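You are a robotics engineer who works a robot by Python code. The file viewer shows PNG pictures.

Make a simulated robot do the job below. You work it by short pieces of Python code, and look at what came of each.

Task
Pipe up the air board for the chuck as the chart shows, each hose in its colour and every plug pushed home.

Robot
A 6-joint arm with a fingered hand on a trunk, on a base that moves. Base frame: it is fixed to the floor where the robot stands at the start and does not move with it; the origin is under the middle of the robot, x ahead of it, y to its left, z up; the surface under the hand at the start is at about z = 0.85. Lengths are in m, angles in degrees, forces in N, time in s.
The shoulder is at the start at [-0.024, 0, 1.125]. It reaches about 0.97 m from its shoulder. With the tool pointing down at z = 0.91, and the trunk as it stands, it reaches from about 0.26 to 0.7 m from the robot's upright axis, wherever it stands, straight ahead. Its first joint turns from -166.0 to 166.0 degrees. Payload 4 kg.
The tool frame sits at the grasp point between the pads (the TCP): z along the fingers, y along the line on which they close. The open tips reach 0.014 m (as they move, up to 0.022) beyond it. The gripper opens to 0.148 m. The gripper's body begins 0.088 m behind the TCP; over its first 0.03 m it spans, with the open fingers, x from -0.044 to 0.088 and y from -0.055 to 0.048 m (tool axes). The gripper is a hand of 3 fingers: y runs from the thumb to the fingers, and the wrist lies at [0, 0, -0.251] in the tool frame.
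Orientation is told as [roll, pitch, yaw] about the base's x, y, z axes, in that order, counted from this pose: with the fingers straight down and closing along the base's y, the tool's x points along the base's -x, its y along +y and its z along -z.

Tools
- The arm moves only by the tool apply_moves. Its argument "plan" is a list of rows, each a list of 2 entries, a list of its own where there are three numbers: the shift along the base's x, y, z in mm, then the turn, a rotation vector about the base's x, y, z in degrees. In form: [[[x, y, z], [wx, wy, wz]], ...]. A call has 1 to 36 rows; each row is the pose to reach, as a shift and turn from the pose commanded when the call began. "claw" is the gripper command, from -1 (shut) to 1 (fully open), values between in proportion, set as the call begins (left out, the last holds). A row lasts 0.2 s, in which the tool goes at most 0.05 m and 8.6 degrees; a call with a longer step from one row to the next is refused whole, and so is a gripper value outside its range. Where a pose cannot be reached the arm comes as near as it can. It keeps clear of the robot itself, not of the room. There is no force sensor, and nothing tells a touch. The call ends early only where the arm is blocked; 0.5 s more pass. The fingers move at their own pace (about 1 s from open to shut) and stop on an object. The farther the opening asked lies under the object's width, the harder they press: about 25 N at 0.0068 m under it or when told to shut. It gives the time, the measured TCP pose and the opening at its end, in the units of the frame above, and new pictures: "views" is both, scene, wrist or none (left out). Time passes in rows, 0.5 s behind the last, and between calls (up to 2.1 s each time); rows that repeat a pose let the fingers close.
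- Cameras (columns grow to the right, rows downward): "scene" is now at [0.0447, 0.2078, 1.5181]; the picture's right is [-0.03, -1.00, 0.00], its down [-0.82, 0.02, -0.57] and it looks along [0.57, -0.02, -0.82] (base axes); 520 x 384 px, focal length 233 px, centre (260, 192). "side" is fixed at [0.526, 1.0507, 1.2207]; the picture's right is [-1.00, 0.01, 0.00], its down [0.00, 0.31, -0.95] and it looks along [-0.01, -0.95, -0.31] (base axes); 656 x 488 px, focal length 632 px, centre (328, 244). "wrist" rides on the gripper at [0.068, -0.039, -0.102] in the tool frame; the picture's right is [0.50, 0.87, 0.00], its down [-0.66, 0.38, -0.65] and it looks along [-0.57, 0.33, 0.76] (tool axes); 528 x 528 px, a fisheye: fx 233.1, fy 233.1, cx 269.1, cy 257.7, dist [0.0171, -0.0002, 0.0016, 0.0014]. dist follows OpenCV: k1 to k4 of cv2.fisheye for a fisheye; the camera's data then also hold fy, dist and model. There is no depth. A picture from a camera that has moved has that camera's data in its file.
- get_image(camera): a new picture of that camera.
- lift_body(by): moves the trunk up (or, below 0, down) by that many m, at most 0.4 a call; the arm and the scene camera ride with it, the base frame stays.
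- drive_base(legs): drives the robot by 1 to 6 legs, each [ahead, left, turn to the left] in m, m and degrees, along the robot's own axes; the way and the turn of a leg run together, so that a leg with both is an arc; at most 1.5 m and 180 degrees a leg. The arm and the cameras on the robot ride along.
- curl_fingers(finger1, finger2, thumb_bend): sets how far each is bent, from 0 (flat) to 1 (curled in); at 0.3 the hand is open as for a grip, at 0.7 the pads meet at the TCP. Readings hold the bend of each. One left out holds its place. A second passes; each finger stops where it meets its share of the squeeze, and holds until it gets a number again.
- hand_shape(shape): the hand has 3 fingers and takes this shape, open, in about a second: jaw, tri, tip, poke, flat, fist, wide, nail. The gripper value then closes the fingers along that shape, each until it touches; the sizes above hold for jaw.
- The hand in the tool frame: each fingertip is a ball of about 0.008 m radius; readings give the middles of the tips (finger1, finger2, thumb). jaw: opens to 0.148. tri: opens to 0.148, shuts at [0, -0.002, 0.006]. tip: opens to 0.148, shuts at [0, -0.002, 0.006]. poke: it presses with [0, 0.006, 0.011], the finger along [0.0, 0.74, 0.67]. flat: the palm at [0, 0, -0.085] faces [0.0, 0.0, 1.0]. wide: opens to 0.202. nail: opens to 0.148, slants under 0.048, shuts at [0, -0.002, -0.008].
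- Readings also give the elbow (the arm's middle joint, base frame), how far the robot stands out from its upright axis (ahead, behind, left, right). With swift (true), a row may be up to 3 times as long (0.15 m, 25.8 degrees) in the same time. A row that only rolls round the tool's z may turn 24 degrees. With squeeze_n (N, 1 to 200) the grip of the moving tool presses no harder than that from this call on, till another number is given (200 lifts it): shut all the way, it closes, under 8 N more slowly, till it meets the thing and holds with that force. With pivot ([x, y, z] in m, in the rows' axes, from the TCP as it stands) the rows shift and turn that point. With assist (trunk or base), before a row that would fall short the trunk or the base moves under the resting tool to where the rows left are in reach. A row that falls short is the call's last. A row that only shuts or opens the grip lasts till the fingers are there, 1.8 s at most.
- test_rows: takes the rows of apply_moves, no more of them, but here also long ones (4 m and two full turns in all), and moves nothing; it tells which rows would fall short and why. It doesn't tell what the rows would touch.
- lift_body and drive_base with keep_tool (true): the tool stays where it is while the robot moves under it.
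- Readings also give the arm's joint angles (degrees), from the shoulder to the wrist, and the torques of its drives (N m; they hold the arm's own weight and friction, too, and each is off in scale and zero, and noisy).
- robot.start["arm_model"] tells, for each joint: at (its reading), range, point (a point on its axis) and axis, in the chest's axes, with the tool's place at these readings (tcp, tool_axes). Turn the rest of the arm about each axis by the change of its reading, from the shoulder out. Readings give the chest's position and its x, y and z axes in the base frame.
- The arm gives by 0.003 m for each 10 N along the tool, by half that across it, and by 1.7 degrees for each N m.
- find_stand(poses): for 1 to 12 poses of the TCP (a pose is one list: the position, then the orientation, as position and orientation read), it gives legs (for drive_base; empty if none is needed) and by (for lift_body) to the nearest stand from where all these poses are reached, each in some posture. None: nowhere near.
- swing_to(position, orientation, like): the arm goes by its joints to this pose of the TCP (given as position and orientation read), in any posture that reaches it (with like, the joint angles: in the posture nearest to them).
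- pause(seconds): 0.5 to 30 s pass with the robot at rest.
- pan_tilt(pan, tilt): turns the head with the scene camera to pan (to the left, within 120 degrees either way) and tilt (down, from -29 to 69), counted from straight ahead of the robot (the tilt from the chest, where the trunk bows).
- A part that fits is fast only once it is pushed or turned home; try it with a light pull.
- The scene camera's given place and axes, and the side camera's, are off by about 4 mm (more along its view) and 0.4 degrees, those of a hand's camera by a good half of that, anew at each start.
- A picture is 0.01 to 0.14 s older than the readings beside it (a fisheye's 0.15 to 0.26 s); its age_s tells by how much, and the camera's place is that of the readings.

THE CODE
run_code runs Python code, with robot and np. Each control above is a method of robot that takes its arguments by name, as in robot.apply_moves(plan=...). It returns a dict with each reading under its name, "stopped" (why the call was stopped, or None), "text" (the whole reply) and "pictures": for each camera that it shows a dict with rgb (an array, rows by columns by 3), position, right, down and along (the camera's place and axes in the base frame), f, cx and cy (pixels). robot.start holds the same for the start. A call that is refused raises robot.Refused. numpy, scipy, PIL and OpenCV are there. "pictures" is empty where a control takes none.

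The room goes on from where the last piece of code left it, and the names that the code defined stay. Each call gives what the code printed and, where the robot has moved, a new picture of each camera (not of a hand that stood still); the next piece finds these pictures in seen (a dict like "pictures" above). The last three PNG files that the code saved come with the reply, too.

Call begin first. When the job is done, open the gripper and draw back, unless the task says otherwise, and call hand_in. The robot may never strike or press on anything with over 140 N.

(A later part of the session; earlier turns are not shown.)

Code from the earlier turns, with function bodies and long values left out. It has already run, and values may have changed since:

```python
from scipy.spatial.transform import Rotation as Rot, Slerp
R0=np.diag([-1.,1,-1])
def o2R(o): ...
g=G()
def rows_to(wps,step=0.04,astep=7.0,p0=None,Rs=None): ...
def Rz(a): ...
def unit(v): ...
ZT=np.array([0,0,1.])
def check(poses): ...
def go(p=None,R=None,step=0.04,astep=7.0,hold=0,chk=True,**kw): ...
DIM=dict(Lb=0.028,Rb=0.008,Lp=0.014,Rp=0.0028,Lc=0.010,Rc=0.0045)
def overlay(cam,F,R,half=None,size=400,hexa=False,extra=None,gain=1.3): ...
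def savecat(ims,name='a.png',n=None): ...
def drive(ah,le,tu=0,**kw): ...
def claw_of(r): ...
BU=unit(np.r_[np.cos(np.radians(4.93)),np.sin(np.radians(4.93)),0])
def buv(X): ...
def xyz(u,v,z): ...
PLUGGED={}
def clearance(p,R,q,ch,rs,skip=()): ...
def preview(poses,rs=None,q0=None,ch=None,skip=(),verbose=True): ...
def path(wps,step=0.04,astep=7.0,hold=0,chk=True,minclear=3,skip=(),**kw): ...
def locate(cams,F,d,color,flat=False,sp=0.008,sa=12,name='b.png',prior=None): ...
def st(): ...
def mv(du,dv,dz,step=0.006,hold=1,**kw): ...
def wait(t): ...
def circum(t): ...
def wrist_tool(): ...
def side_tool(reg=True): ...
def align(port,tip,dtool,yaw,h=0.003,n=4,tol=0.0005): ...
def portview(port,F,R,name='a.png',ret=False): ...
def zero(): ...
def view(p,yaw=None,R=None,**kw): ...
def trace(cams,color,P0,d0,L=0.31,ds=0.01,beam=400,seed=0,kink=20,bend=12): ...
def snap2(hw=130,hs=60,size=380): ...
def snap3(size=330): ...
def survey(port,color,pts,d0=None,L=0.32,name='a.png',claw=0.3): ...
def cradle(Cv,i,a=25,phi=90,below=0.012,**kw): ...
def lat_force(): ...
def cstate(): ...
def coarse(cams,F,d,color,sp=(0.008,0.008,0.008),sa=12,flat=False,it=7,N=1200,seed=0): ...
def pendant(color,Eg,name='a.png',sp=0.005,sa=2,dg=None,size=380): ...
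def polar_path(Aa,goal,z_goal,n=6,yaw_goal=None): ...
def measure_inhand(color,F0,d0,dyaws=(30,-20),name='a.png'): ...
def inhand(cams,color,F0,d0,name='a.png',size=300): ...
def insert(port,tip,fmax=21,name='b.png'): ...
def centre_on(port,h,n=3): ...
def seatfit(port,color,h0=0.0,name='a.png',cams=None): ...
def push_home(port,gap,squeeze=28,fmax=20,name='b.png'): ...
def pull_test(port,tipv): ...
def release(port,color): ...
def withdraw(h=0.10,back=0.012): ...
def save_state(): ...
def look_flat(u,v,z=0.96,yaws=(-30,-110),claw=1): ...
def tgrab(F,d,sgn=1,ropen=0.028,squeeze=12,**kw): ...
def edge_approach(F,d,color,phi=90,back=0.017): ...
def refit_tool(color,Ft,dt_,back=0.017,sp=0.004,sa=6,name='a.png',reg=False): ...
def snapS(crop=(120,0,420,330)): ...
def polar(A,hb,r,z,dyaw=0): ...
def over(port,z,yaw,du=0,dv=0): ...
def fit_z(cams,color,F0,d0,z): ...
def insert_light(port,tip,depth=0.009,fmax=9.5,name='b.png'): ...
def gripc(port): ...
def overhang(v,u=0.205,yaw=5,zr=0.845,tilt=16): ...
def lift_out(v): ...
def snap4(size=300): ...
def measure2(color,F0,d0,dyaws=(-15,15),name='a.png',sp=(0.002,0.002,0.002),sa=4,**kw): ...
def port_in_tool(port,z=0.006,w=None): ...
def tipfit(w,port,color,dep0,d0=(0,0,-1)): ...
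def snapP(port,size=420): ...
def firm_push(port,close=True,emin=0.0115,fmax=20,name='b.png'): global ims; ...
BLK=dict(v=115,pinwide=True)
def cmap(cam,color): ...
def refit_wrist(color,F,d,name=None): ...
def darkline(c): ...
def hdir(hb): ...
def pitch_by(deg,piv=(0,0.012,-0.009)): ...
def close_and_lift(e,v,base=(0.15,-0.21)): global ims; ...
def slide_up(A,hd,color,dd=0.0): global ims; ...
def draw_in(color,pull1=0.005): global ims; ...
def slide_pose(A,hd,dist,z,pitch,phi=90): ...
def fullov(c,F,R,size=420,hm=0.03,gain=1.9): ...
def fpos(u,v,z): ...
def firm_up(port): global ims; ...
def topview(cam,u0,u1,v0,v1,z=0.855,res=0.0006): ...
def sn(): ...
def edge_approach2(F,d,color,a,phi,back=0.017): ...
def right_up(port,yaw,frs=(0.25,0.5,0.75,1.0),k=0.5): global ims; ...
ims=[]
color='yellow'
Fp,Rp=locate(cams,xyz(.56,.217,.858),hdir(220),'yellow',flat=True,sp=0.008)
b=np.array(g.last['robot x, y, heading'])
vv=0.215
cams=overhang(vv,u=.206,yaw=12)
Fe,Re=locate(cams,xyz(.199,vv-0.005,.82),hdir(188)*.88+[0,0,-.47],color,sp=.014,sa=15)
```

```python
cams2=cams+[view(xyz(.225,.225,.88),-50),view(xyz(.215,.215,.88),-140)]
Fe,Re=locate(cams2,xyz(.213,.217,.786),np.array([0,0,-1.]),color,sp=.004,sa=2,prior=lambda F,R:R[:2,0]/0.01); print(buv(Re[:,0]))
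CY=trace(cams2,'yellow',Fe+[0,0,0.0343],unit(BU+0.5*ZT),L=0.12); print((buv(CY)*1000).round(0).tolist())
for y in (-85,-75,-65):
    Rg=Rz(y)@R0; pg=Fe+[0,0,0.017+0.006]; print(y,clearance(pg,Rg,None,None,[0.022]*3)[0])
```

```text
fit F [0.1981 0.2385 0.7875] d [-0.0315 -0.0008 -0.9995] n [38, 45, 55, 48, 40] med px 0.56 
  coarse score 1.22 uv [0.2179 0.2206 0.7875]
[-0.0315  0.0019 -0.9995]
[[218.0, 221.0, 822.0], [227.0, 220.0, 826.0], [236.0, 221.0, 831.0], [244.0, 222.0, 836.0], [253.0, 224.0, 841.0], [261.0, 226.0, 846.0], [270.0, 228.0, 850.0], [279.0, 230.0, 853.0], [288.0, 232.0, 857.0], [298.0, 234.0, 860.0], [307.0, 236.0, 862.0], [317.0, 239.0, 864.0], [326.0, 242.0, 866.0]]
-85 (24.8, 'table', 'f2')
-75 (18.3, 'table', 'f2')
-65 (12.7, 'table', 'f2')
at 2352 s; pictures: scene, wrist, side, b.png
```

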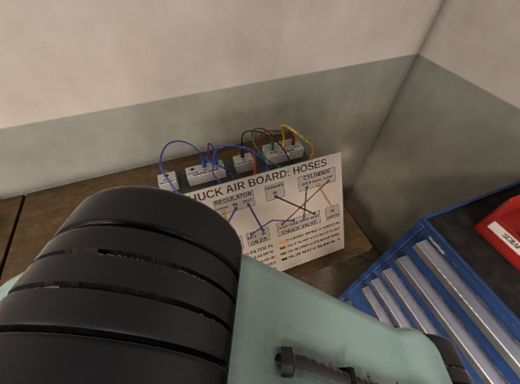

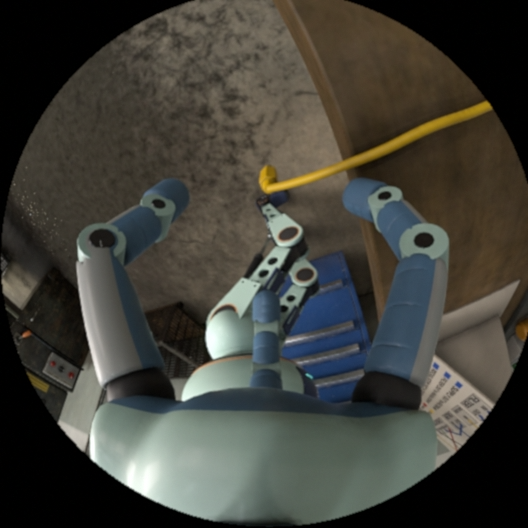

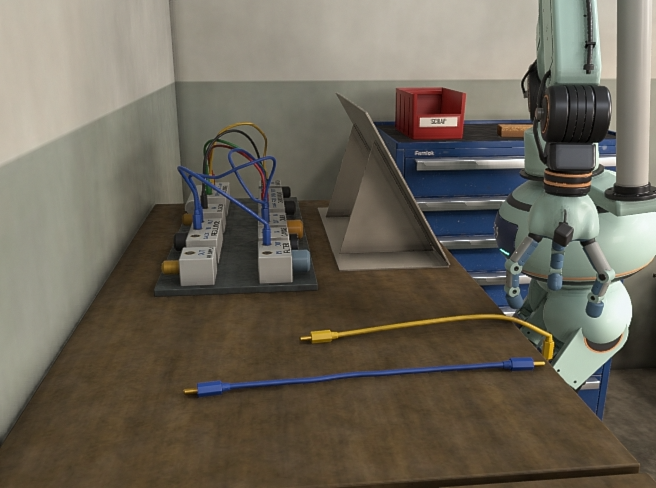

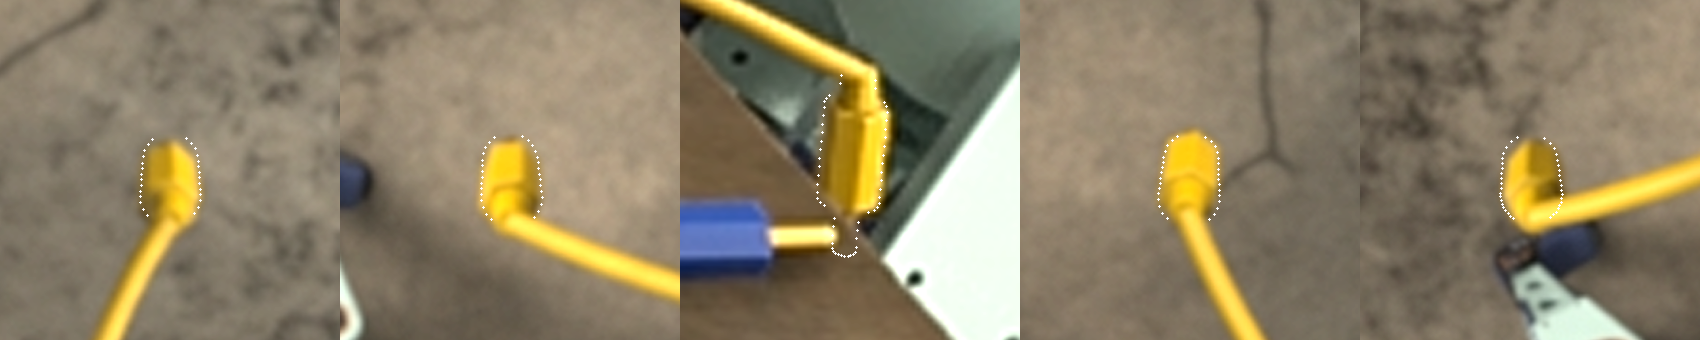

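```python
Rg=Rz(-78)@R0; pg=Fe+[0,0,0.017+0.006]
go(pg+[0,0,0.06],Rg,claw=claw_of(0.023),quiet=True); go(pg+[0,0,0.03],Rg,step=0.01,hold=2,quiet=True); go(pg,Rg,step=0.006,hold=3,quiet=True)
cams=[wrist_tool(),side_tool(False)]; c0=dict(tcp=np.array(g.last['position']),Rt=o2R(g.last['orientation']))
Ft=c0['Rt'].T@(Fe-c0['tcp'])
F2,R2=locate(cams,Ft,np.array([0,0,1.]),color,sp=0.002,sa=2,name='a.png',prior=lambda F,R:R[:2,0]/0.01)
e=F2-0.017*R2[:,0]-[0,0,0.006]; print((e*1000).round(1),((Ft-[0,0,0.023])*1000).round(1))
```

```text
fit F [-0.0057  0.0059  0.0354] d [0.0163 0.0027 0.9999] n [87, 4] med px 0.29 
  coarse score 1.15 uv [-0.0052  0.0063  0.0354]
[-6.   5.8 12.4] [ 2.1  1.2 -0.4]
at 2357 s; pictures: scene, wrist, side, a.png
```

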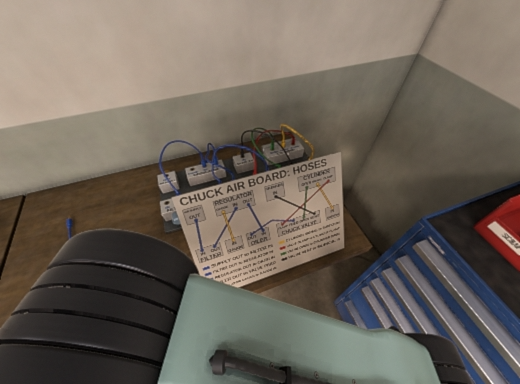

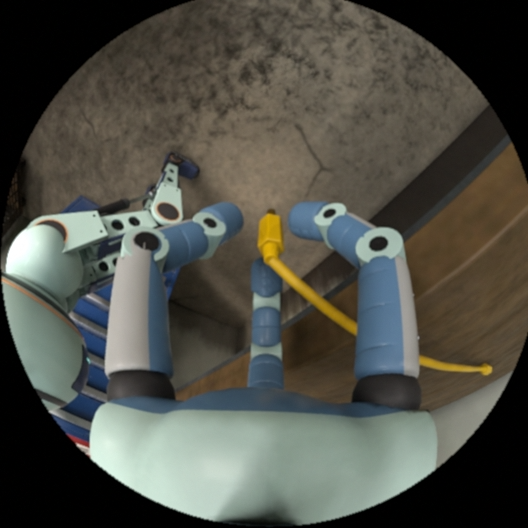

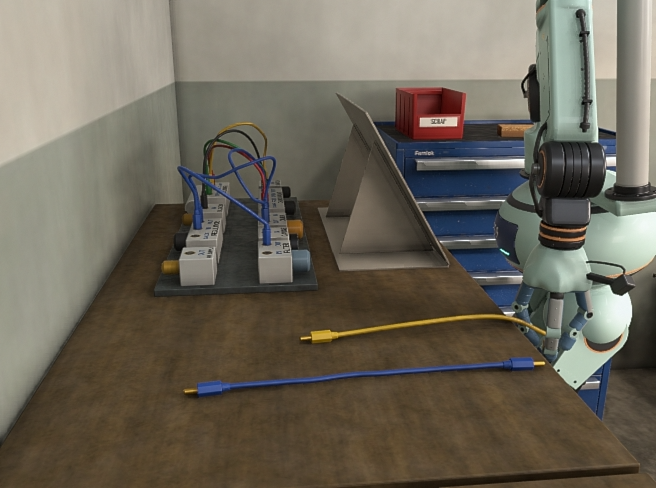

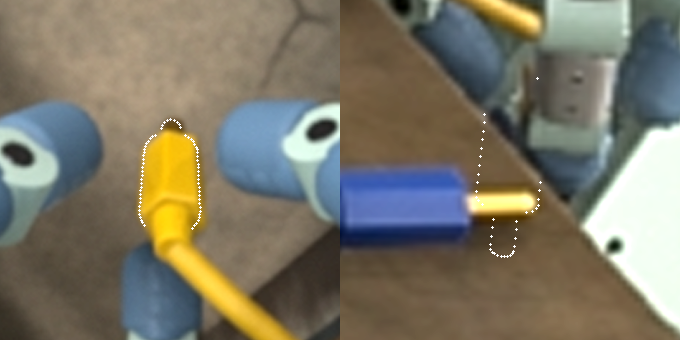

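```python
go(g.p+g.R@np.array([0.0021,0.0008,0.0002]),hold=3,quiet=True,minclear=-1.5); ims=[]; snap3()
go(hold=5,claw=-1,squeeze_n=25,chk=False,quiet=True); cstate(); snap3()
t=np.array(g.last['fingertips']); c=circum(t); Rr=np.linalg.norm(t[0,:2]-c)
if np.linalg.norm(c)<0.0035 and Rr>0.0102:
    go(xyz(0.22,.22,0.89),None,step=0.012,quiet=True); go(xyz(0.25,.22,0.95),None,step=0.012,hold=2,quiet=True); cstate(); snap3()
savecat(ims,'b.png')
```

```text
tips [[10.7, 6.0, 4.6], [-8.3, 6.3, 4.8], [-0.7, -10.8, 5.6]] centre [1.1 0.2] R 11.2 angles [ 31. 147. -99.]
tips [[10.7, 6.0, 4.6], [-8.3, 6.3, 4.8], [-0.7, -10.8, 5.6]] centre [1.1 0.2] R 11.2 angles [ 31. 147. -99.]
at 2364 s; pictures: scene, wrist, side, b.png
```

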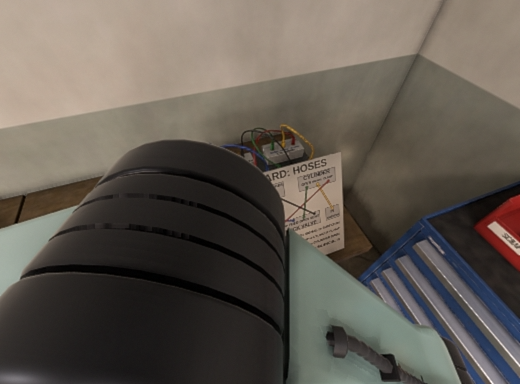

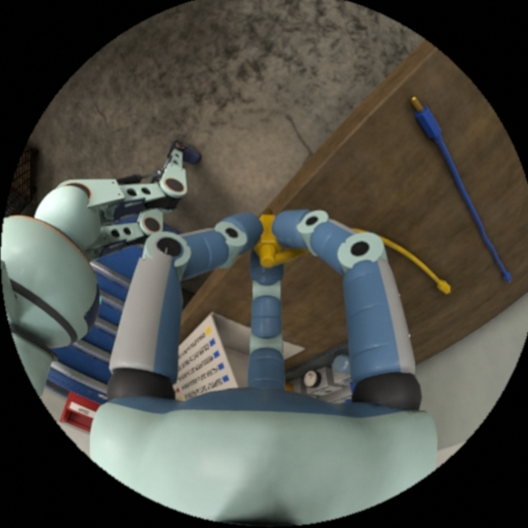

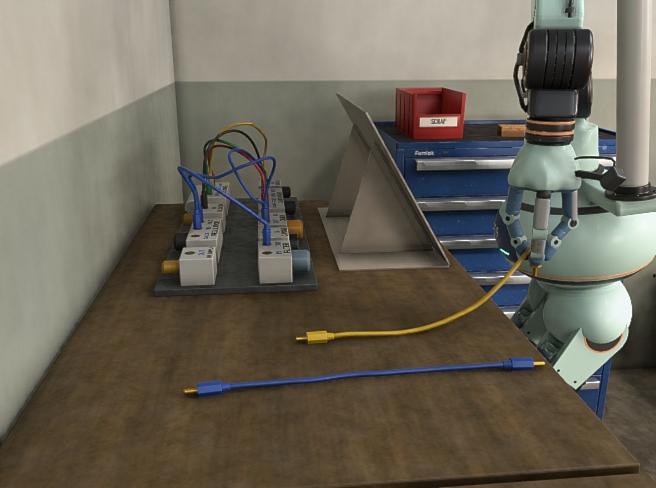

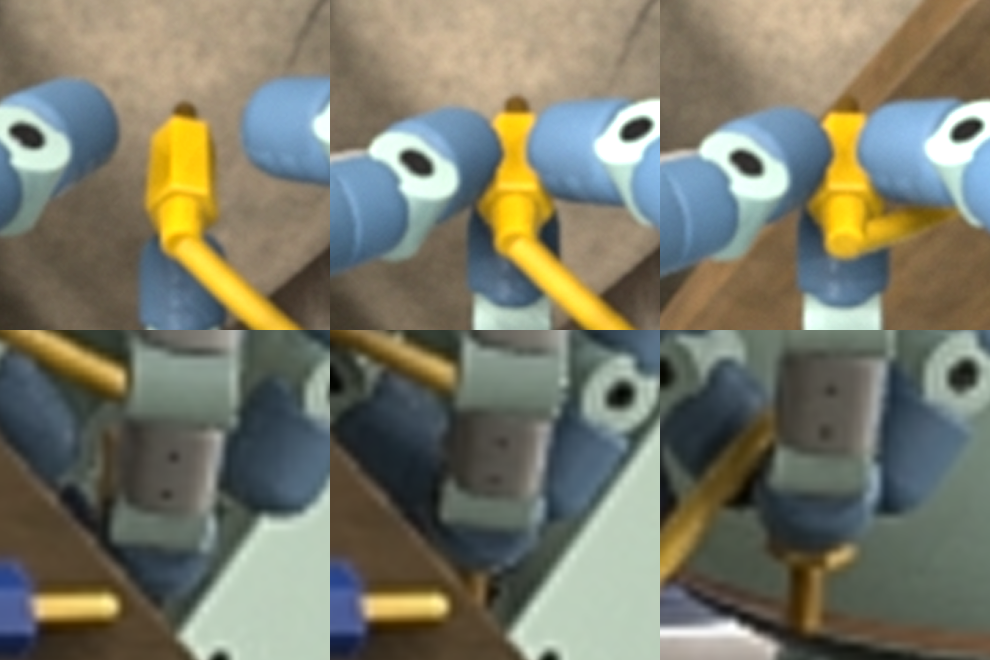

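```python
ims=[]
go(xyz(0.33,.22,1.05),None,step=0.012,quiet=True); snapS((200,60,560,456))
b=np.array(g.last['robot x, y, heading']); drive(0.15-b[0],-0.21-b[1],keep_tool=True)
go(xyz(0.42,.22,1.12),None,step=0.012,quiet=True); snapS((200,60,560,456))
go(xyz(0.46,.22,1.165),None,step=0.012,hold=2,quiet=True); snapS((200,60,560,456)); cstate()
savecat(ims)
```

```text
base [0.1488, -0.2082, -0.2] chest [0.0918, -0.2104, 1.1282] tcp [0.3082, 0.2451, 1.0495] None
tips [[10.7, 6.0, 4.6], [-8.7, 5.7, 4.6], [-0.7, -10.8, 5.6]] centre [1.1 0.3] R 11.2 angles [ 31. 151. -99.]
at 2373 s; pictures: scene, wrist, side, a.png
```

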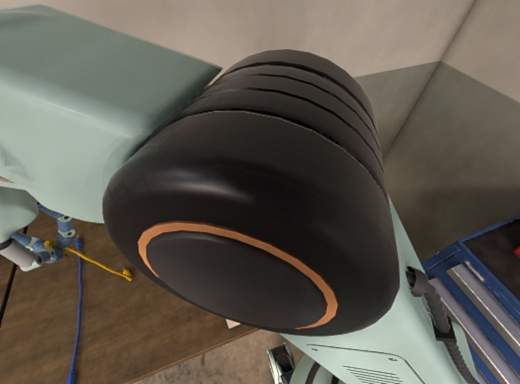

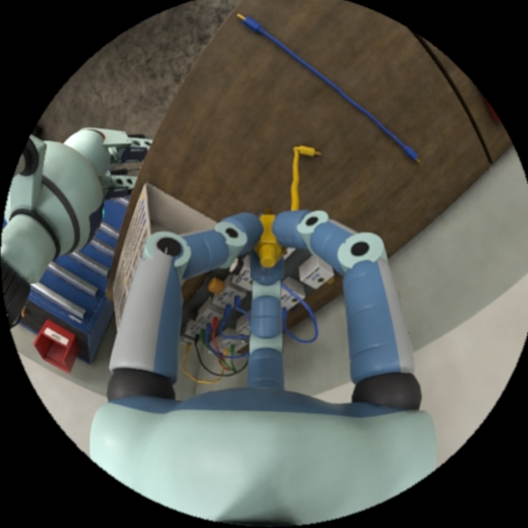

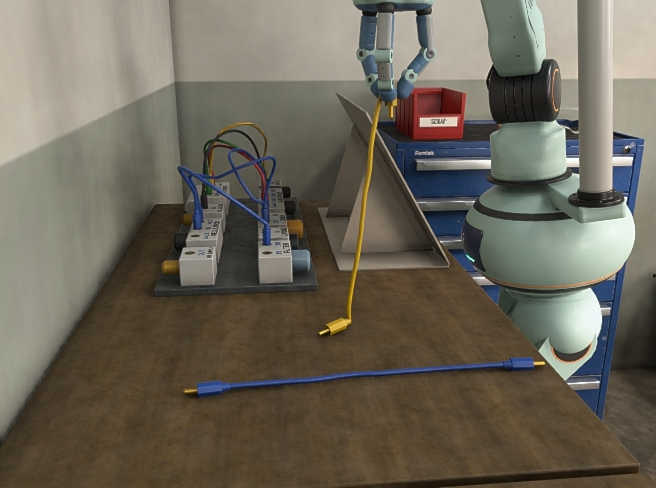

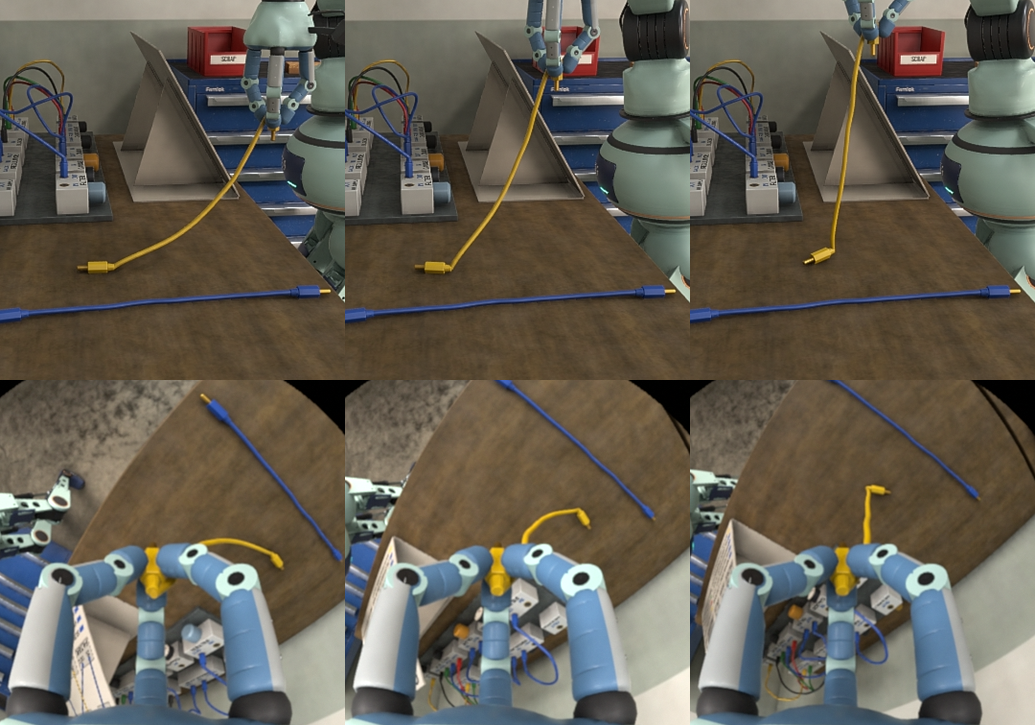

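```python
Fi,Ri=measure_inhand(color,np.array([0.001,0.0,0.021]),np.array([0,0,1.]),dyaws=(25,-25))
anchor='REG GAUGE'; dest='GAUGE IN'
def outtilt(yaw,t,az=38): return Rot.from_rotvec(-np.radians(t)*np.cross(ZT,[np.cos(np.radians(az)),np.sin(np.radians(az)),0])).as_matrix()@Rz(yaw)@R0
print(outtilt(-40,30)[:,2])
wps=[(xyz(.52,.21,1.215),outtilt(-60,12)),(xyz(.65,.18,1.215),outtilt(-35,28)),(xyz(.745,.17,1.21),outtilt(-25,38)),(xyz(.745,.14,1.165),outtilt(-25,30)),(xyz(.735,.04,1.13),outtilt(-25,12)),(xyz(.71,-.035,1.09),outtilt(-30,0))]
ps=rows_to(wps,0.03,5); preview(ps); print(check(ps))
```

```text
fit F [0.0006 0.0017 0.0205] d [ 0.0662 -0.1267  0.9897] n [33, 27, 32, 39, 30, 33] med px 0.44 
in hand F [ 0.6  1.7 20.5] tip [ 1.6 -0.1 34.9] tilt xy [ 3.8 -7.3] centre [1.1 0.3 4.9]
[ 0.394   0.3078 -0.866 ]
preview: margin (34.1, 5) ikerr 0.0000 q end [-23.  37.  56.  -3.  80. -37.] [(96.1, 'wall', 'f2', 20), (138.6, 'plug REG IN', 'th', 23), (154.5, 'plug REG OUT', 'th', 23)]
(True, 'every row is in reach\nfingertips at the last pose, as now bent (base frame): [[0.703, 0.037, 1.085], [0.72, 0.026, 1.085], [0.704, 0.017, 1.085]]')
at 2380 s; pictures: scene, wrist, side, a.png
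```

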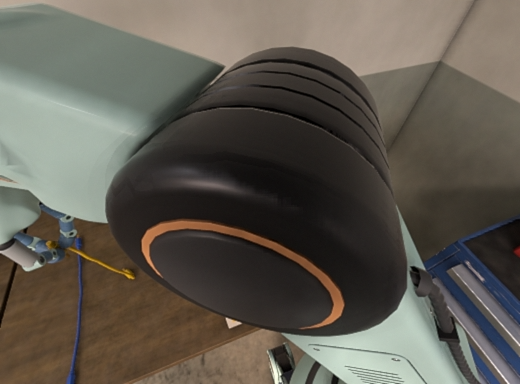

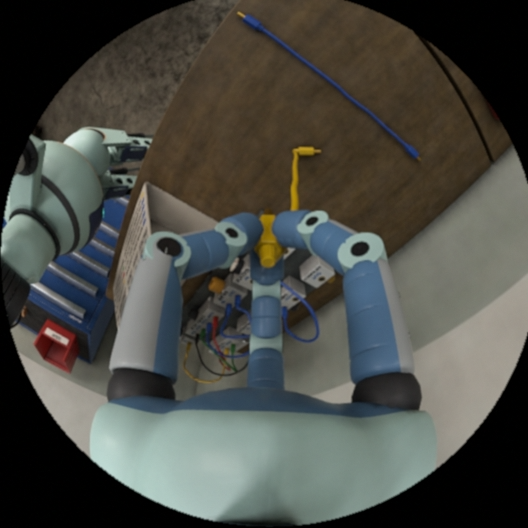

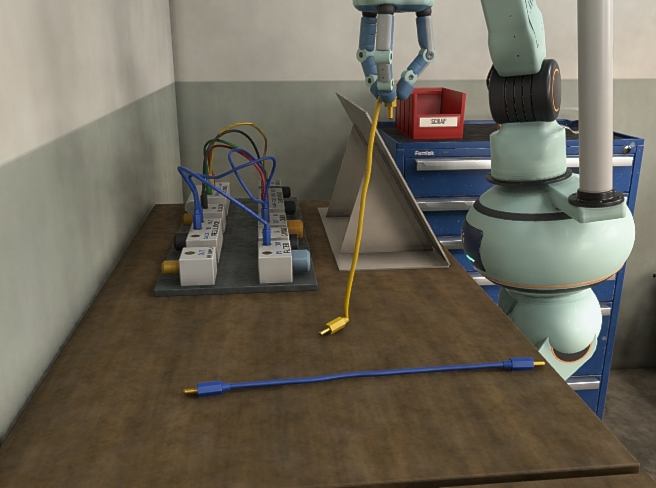

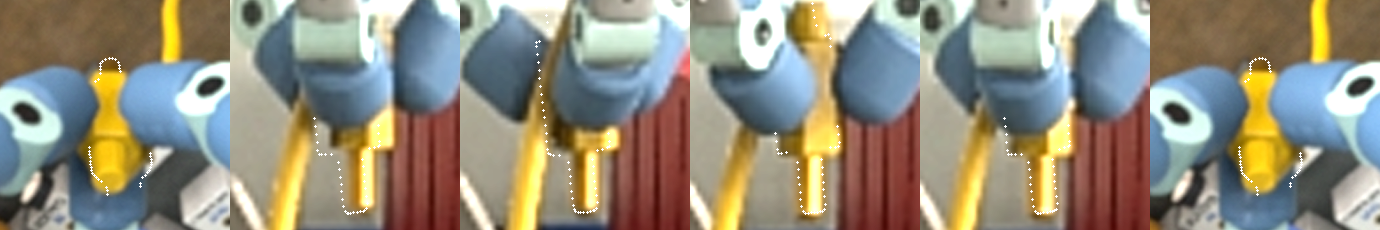

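```python
ims=[]
wps=[(xyz(.52,.21,1.205),outtilt(-60,12)),(xyz(.65,.19,1.205),outtilt(-35,26)),(xyz(.745,.175,1.205),outtilt(-25,36))]
path(wps,step=0.01,astep=3,quiet=True); wait(1); snapS((60,0,420,396)); cstate()
path([(xyz(.745,.15,1.165),outtilt(-25,30))],step=0.008,astep=3,quiet=True); snapS((60,0,420,396)); cstate()
savecat(ims)
```

```text
tips [[10.7, 6.0, 4.6], [-8.7, 5.7, 4.6], [-0.7, -10.8, 5.6]] centre [1.1 0.3] R 11.2 angles [ 31. 151. -99.]
tips [[10.7, 6.0, 4.6], [-8.7, 5.7, 4.6], [-0.7, -10.8, 5.6]] centre [1.1 0.3] R 11.2 angles [ 31. 151. -99.]
at 2390 s; pictures: scene, wrist, side, a.png
```

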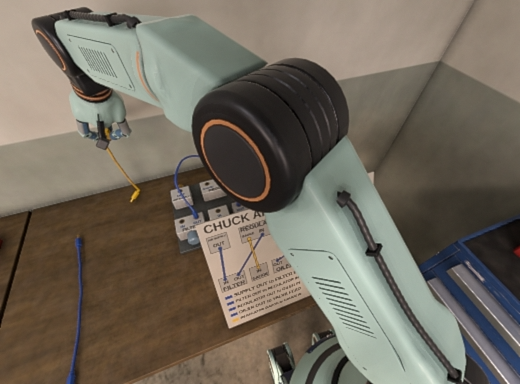

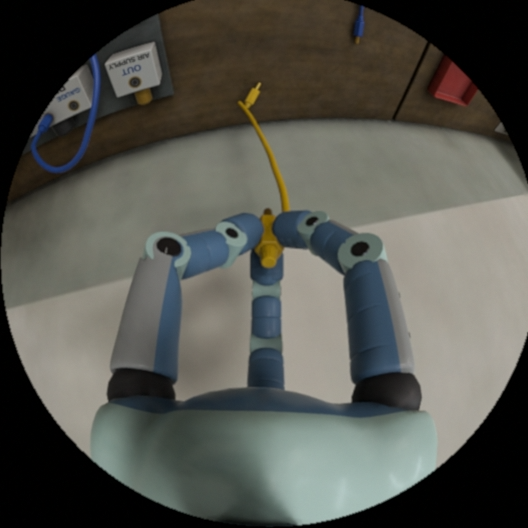

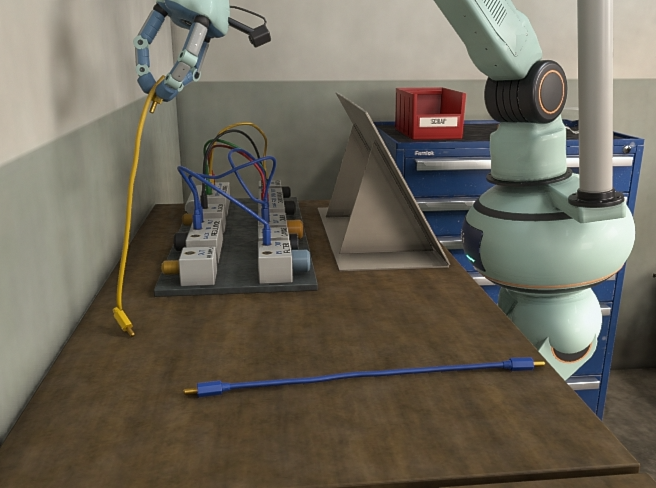

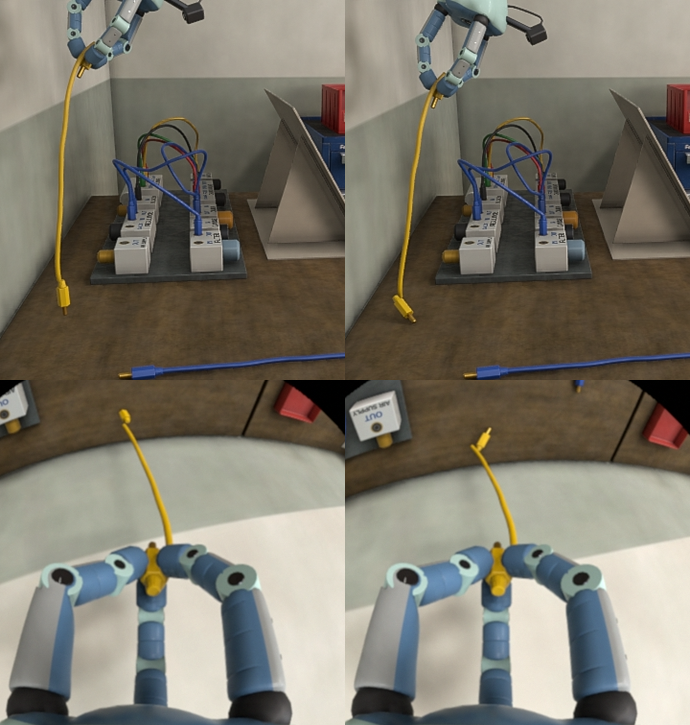

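```python
ims=[]
path([(xyz(.675,.12,1.165),outtilt(-25,16))],step=0.008,astep=3,quiet=True); snapS((60,0,420,396))
path([(xyz(.70,.02,1.13),outtilt(-25,6)),(xyz(.705,-.04,1.09),outtilt(-30,0))],step=0.008,astep=3,quiet=True); snapS((60,0,420,396)); cstate()
go(xyz(.705,-.045,1.04),None,step=0.008,quiet=True); snapS((60,0,420,396)); cstate()
savecat(ims)
```

```text
tips [[9.6, 5.8, 4.7], [-8.7, 5.7, 4.6], [-0.7, -10.8, 5.6]] centre [ 0.5 -0. ] R 10.8 angles [ 33. 148. -96.]
tips [[9.6, 5.8, 4.7], [-8.7, 5.7, 4.6], [-0.7, -10.8, 5.6]] centre [ 0.5 -0. ] R 10.8 angles [ 33. 148. -96.]
at 2402 s; pictures: scene, wrist, side, a.png
```

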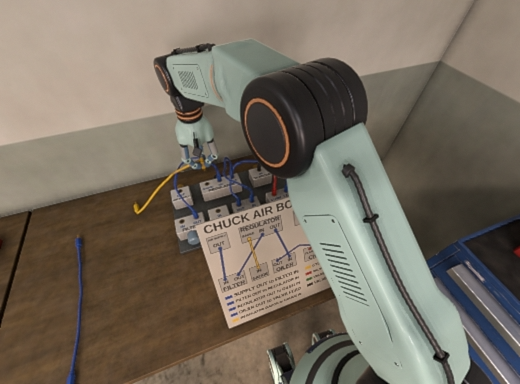

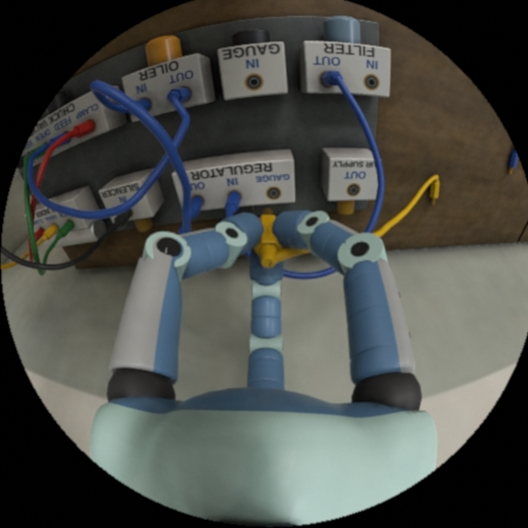

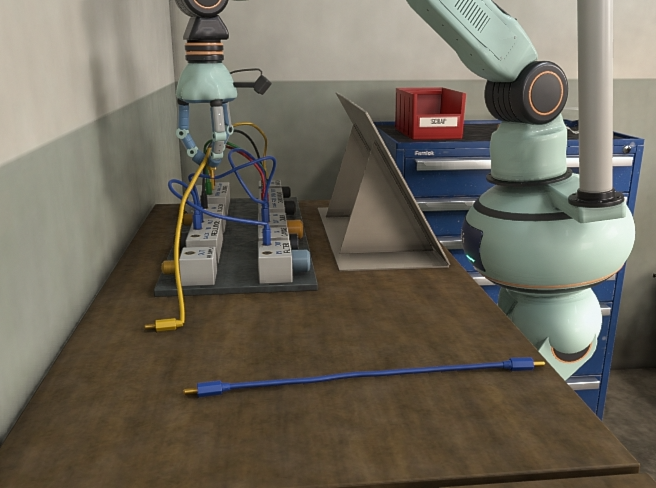

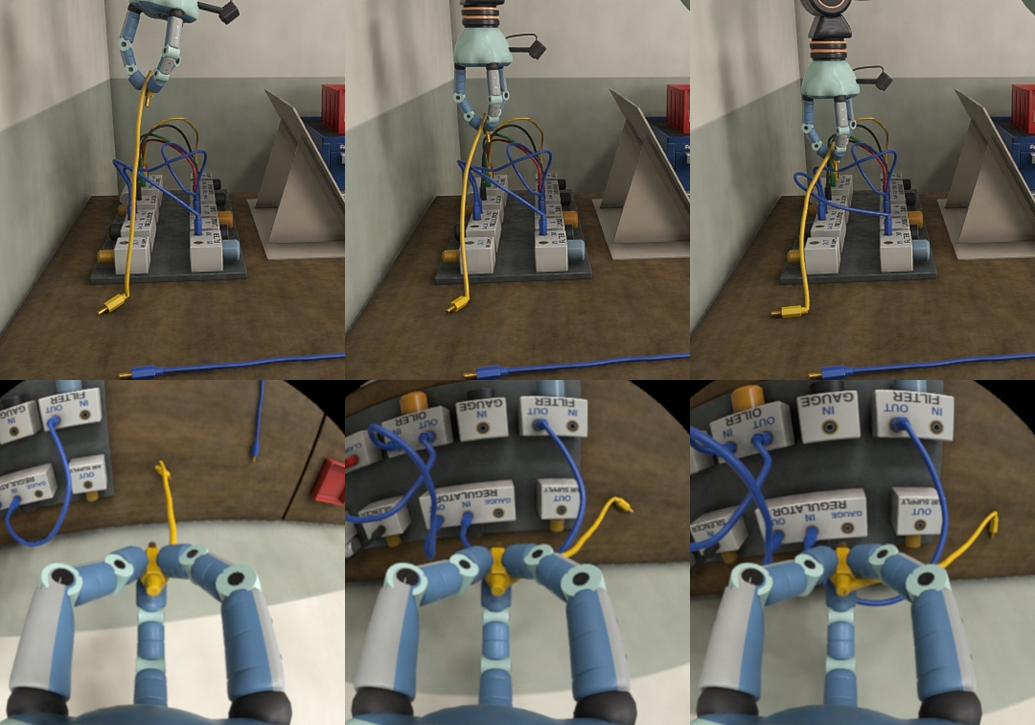

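```python
go(xyz(.718,-.043,1.0),Rz(-35)@R0,step=0.006,astep=2,quiet=True); go(xyz(.733,-.042,.975),None,step=0.005,hold=2,quiet=True); cstate()
cams=[wrist_tool(),side_tool()]
Fi,Ri=fit_z(cams[:1],color,np.array([0.0005,0.001,0.0205]),np.array([0.03,-0.03,1.]),0.0205)
savecat([overlay(cams[0],Fi,Ri,size=560,half=34,gain=1.5),overlay(cams[1],Fi,Ri,size=560,half=20,gain=1.5)])
```

```text
tips [[9.6, 5.8, 4.7], [-8.7, 5.7, 4.6], [-0.7, -10.8, 5.6]] centre [ 0.5 -0. ] R 10.8 angles [ 33. 148. -96.]
F [ 1.4  0.3 20.5] tip [ 1.4 -0.1 35.1] tilt [ 0.  -1.7]
at 2406 s; pictures: scene, wrist, side, a.png
```

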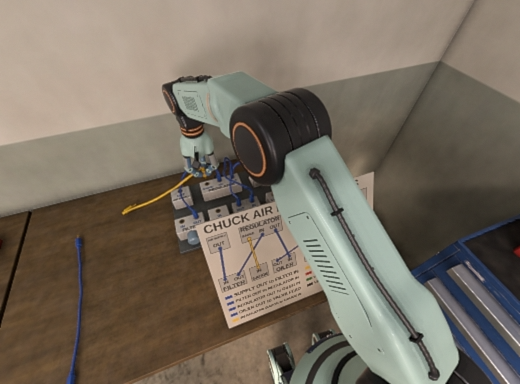

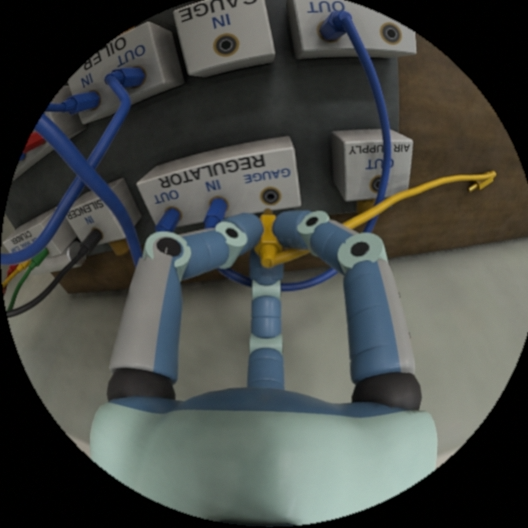

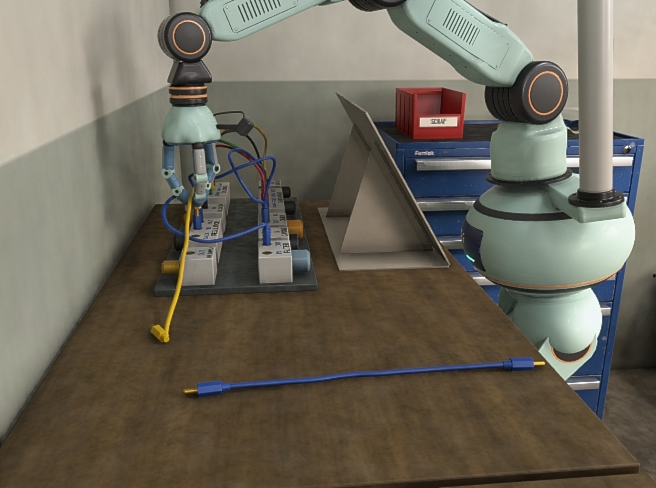

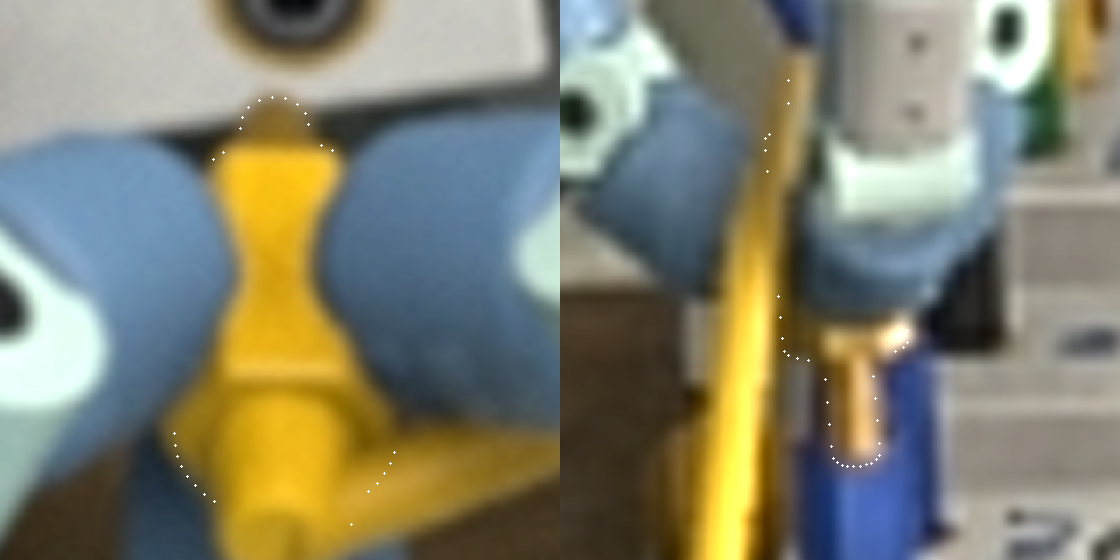

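```python
dt=Ri[:,0]; tip=Fi+DIM['Lp']*dt
align(anchor,tip,dt,-36)
cstate(); portview(anchor,Fi,Ri)
```

```text
tip err uvz [0.2 0.6 2.8]
tip err uvz [0.1 0.9 2. ]
tip err uvz [-0.7 -0.9  3.2]
tip err uvz [ 0.8 -0.3  2.3]
tips [[9.6, 5.8, 4.7], [-8.7, 5.7, 4.6], [-0.7, -10.8, 5.6]] centre [ 0.5 -0. ] R 10.8 angles [ 33. 148. -96.]
at 2410 s; pictures: scene, wrist, side, a.png
```

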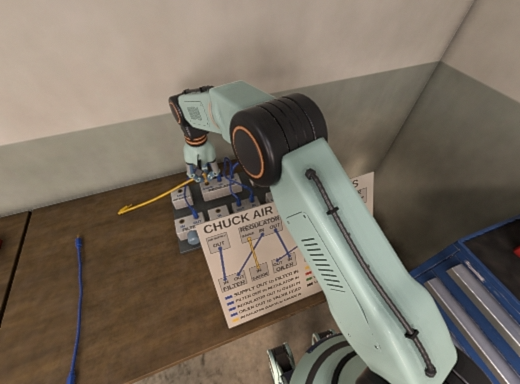

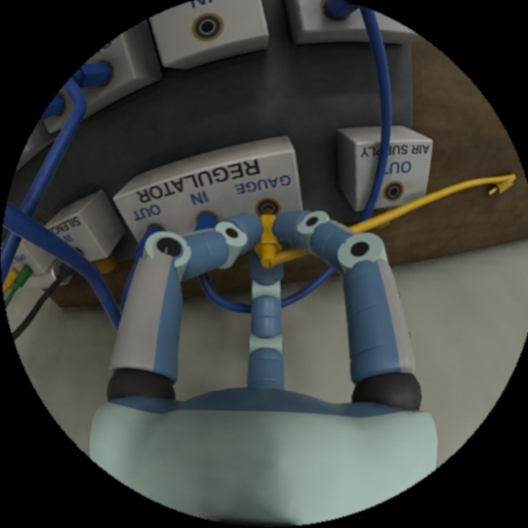

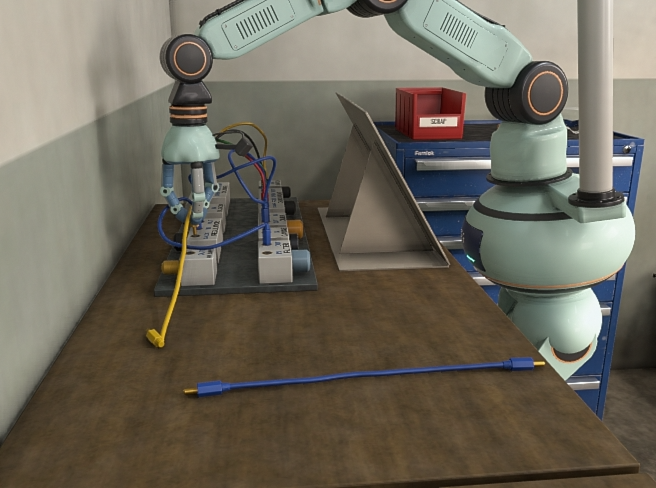

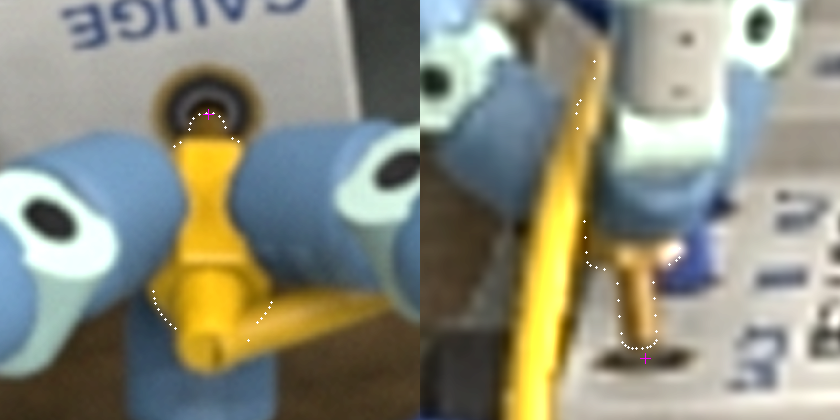

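```python
ok=insert(anchor,tip)
```

```text
-0.4/1N(-0.4,0.1) 2.3/1N(-0.3,0.1) 3.7/1N(1.1,0.2) 4.1/4N(0.6,0.1) 5.3/4N(0.4,0.0) 7.2/4N(0.2,0.0) 8.5/6N(0.2,0.0) 9.9/8N(0.3,0.3) 10.2/11N(0.3,0.2) 11.3/14N(0.4,0.2) 13.9/11N(1.0,0.8) 15.2/13N(0.2,0.1) 15.7/17N(0.2,0.2) 16.0/21N(0.2,0.2)
seated? True
tips [[9.4, 7.4, 3.7], [-8.7, 5.7, 4.6], [0.9, -10.1, 3.9]] centre [0.9 0.7] R 10.8 angles [ 38. 153. -90.]
at 2418 s; pictures: scene, wrist, side, b.png
```

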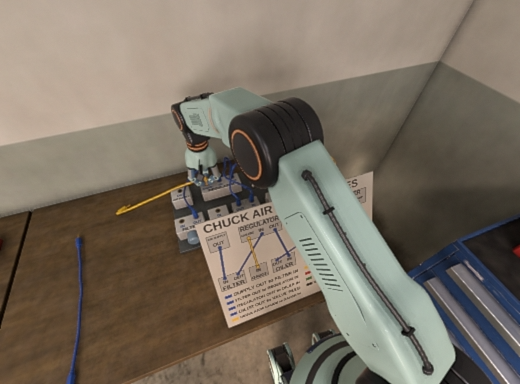

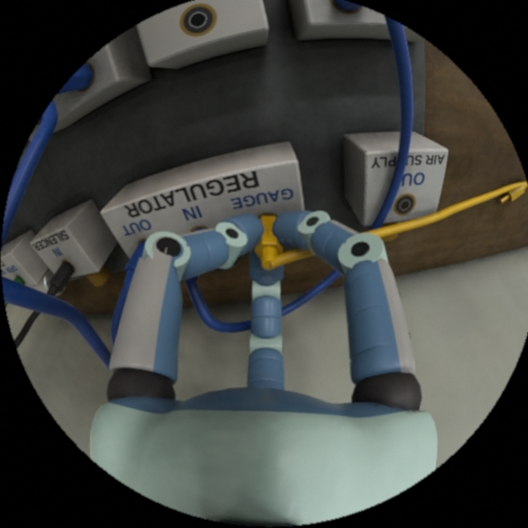

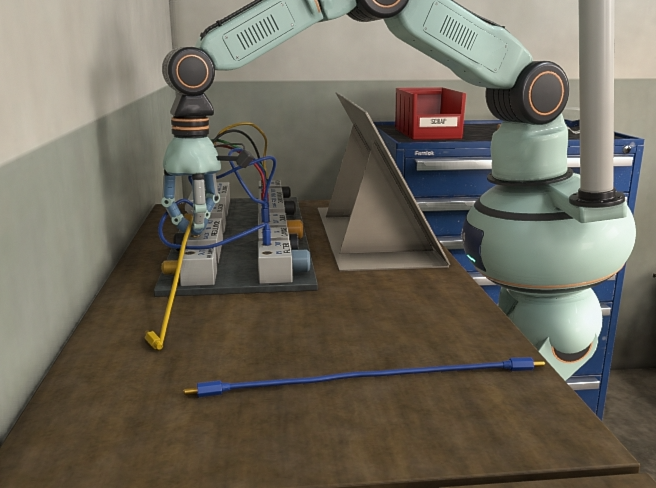

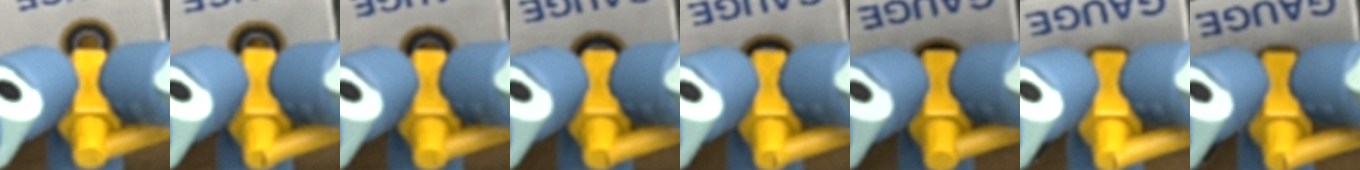

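```python
pull_test(anchor,tip)
go(hold=4,claw=claw_of(0.023),quiet=True,chk=False); PLUGGED[anchor]=color
ims=[]; snap2(130,70,330)
mv(-2,0,15,step=0.006,chk=False); go(hold=2,claw=claw_of(0.030),quiet=True,chk=False); snap2(150,90,330)
go(g.p+[0,0,0.035],Rz(-20)@R0,step=0.01,astep=4,hold=1,quiet=True,chk=False); snap2(150,90,330)
mv(-10,0,70,step=0.012,chk=False); wait(1); snap2(190,120,330)
savecat(ims,'b.png')
gap=seatfit(anchor,color,0.0); save_state()
```

```text
pull and re-press 15.5/14N 15.2/6N 15.1/2N 15.1/-3N 14.8/-6N 14.8/-2N 15.0/3N 15.2/9N 15.4/13N
REG GAUGE gap -0.1 mm tilt [ 1.5 -1.6]
at 2431 s; pictures: scene, wrist, side, b.png, a.png
```

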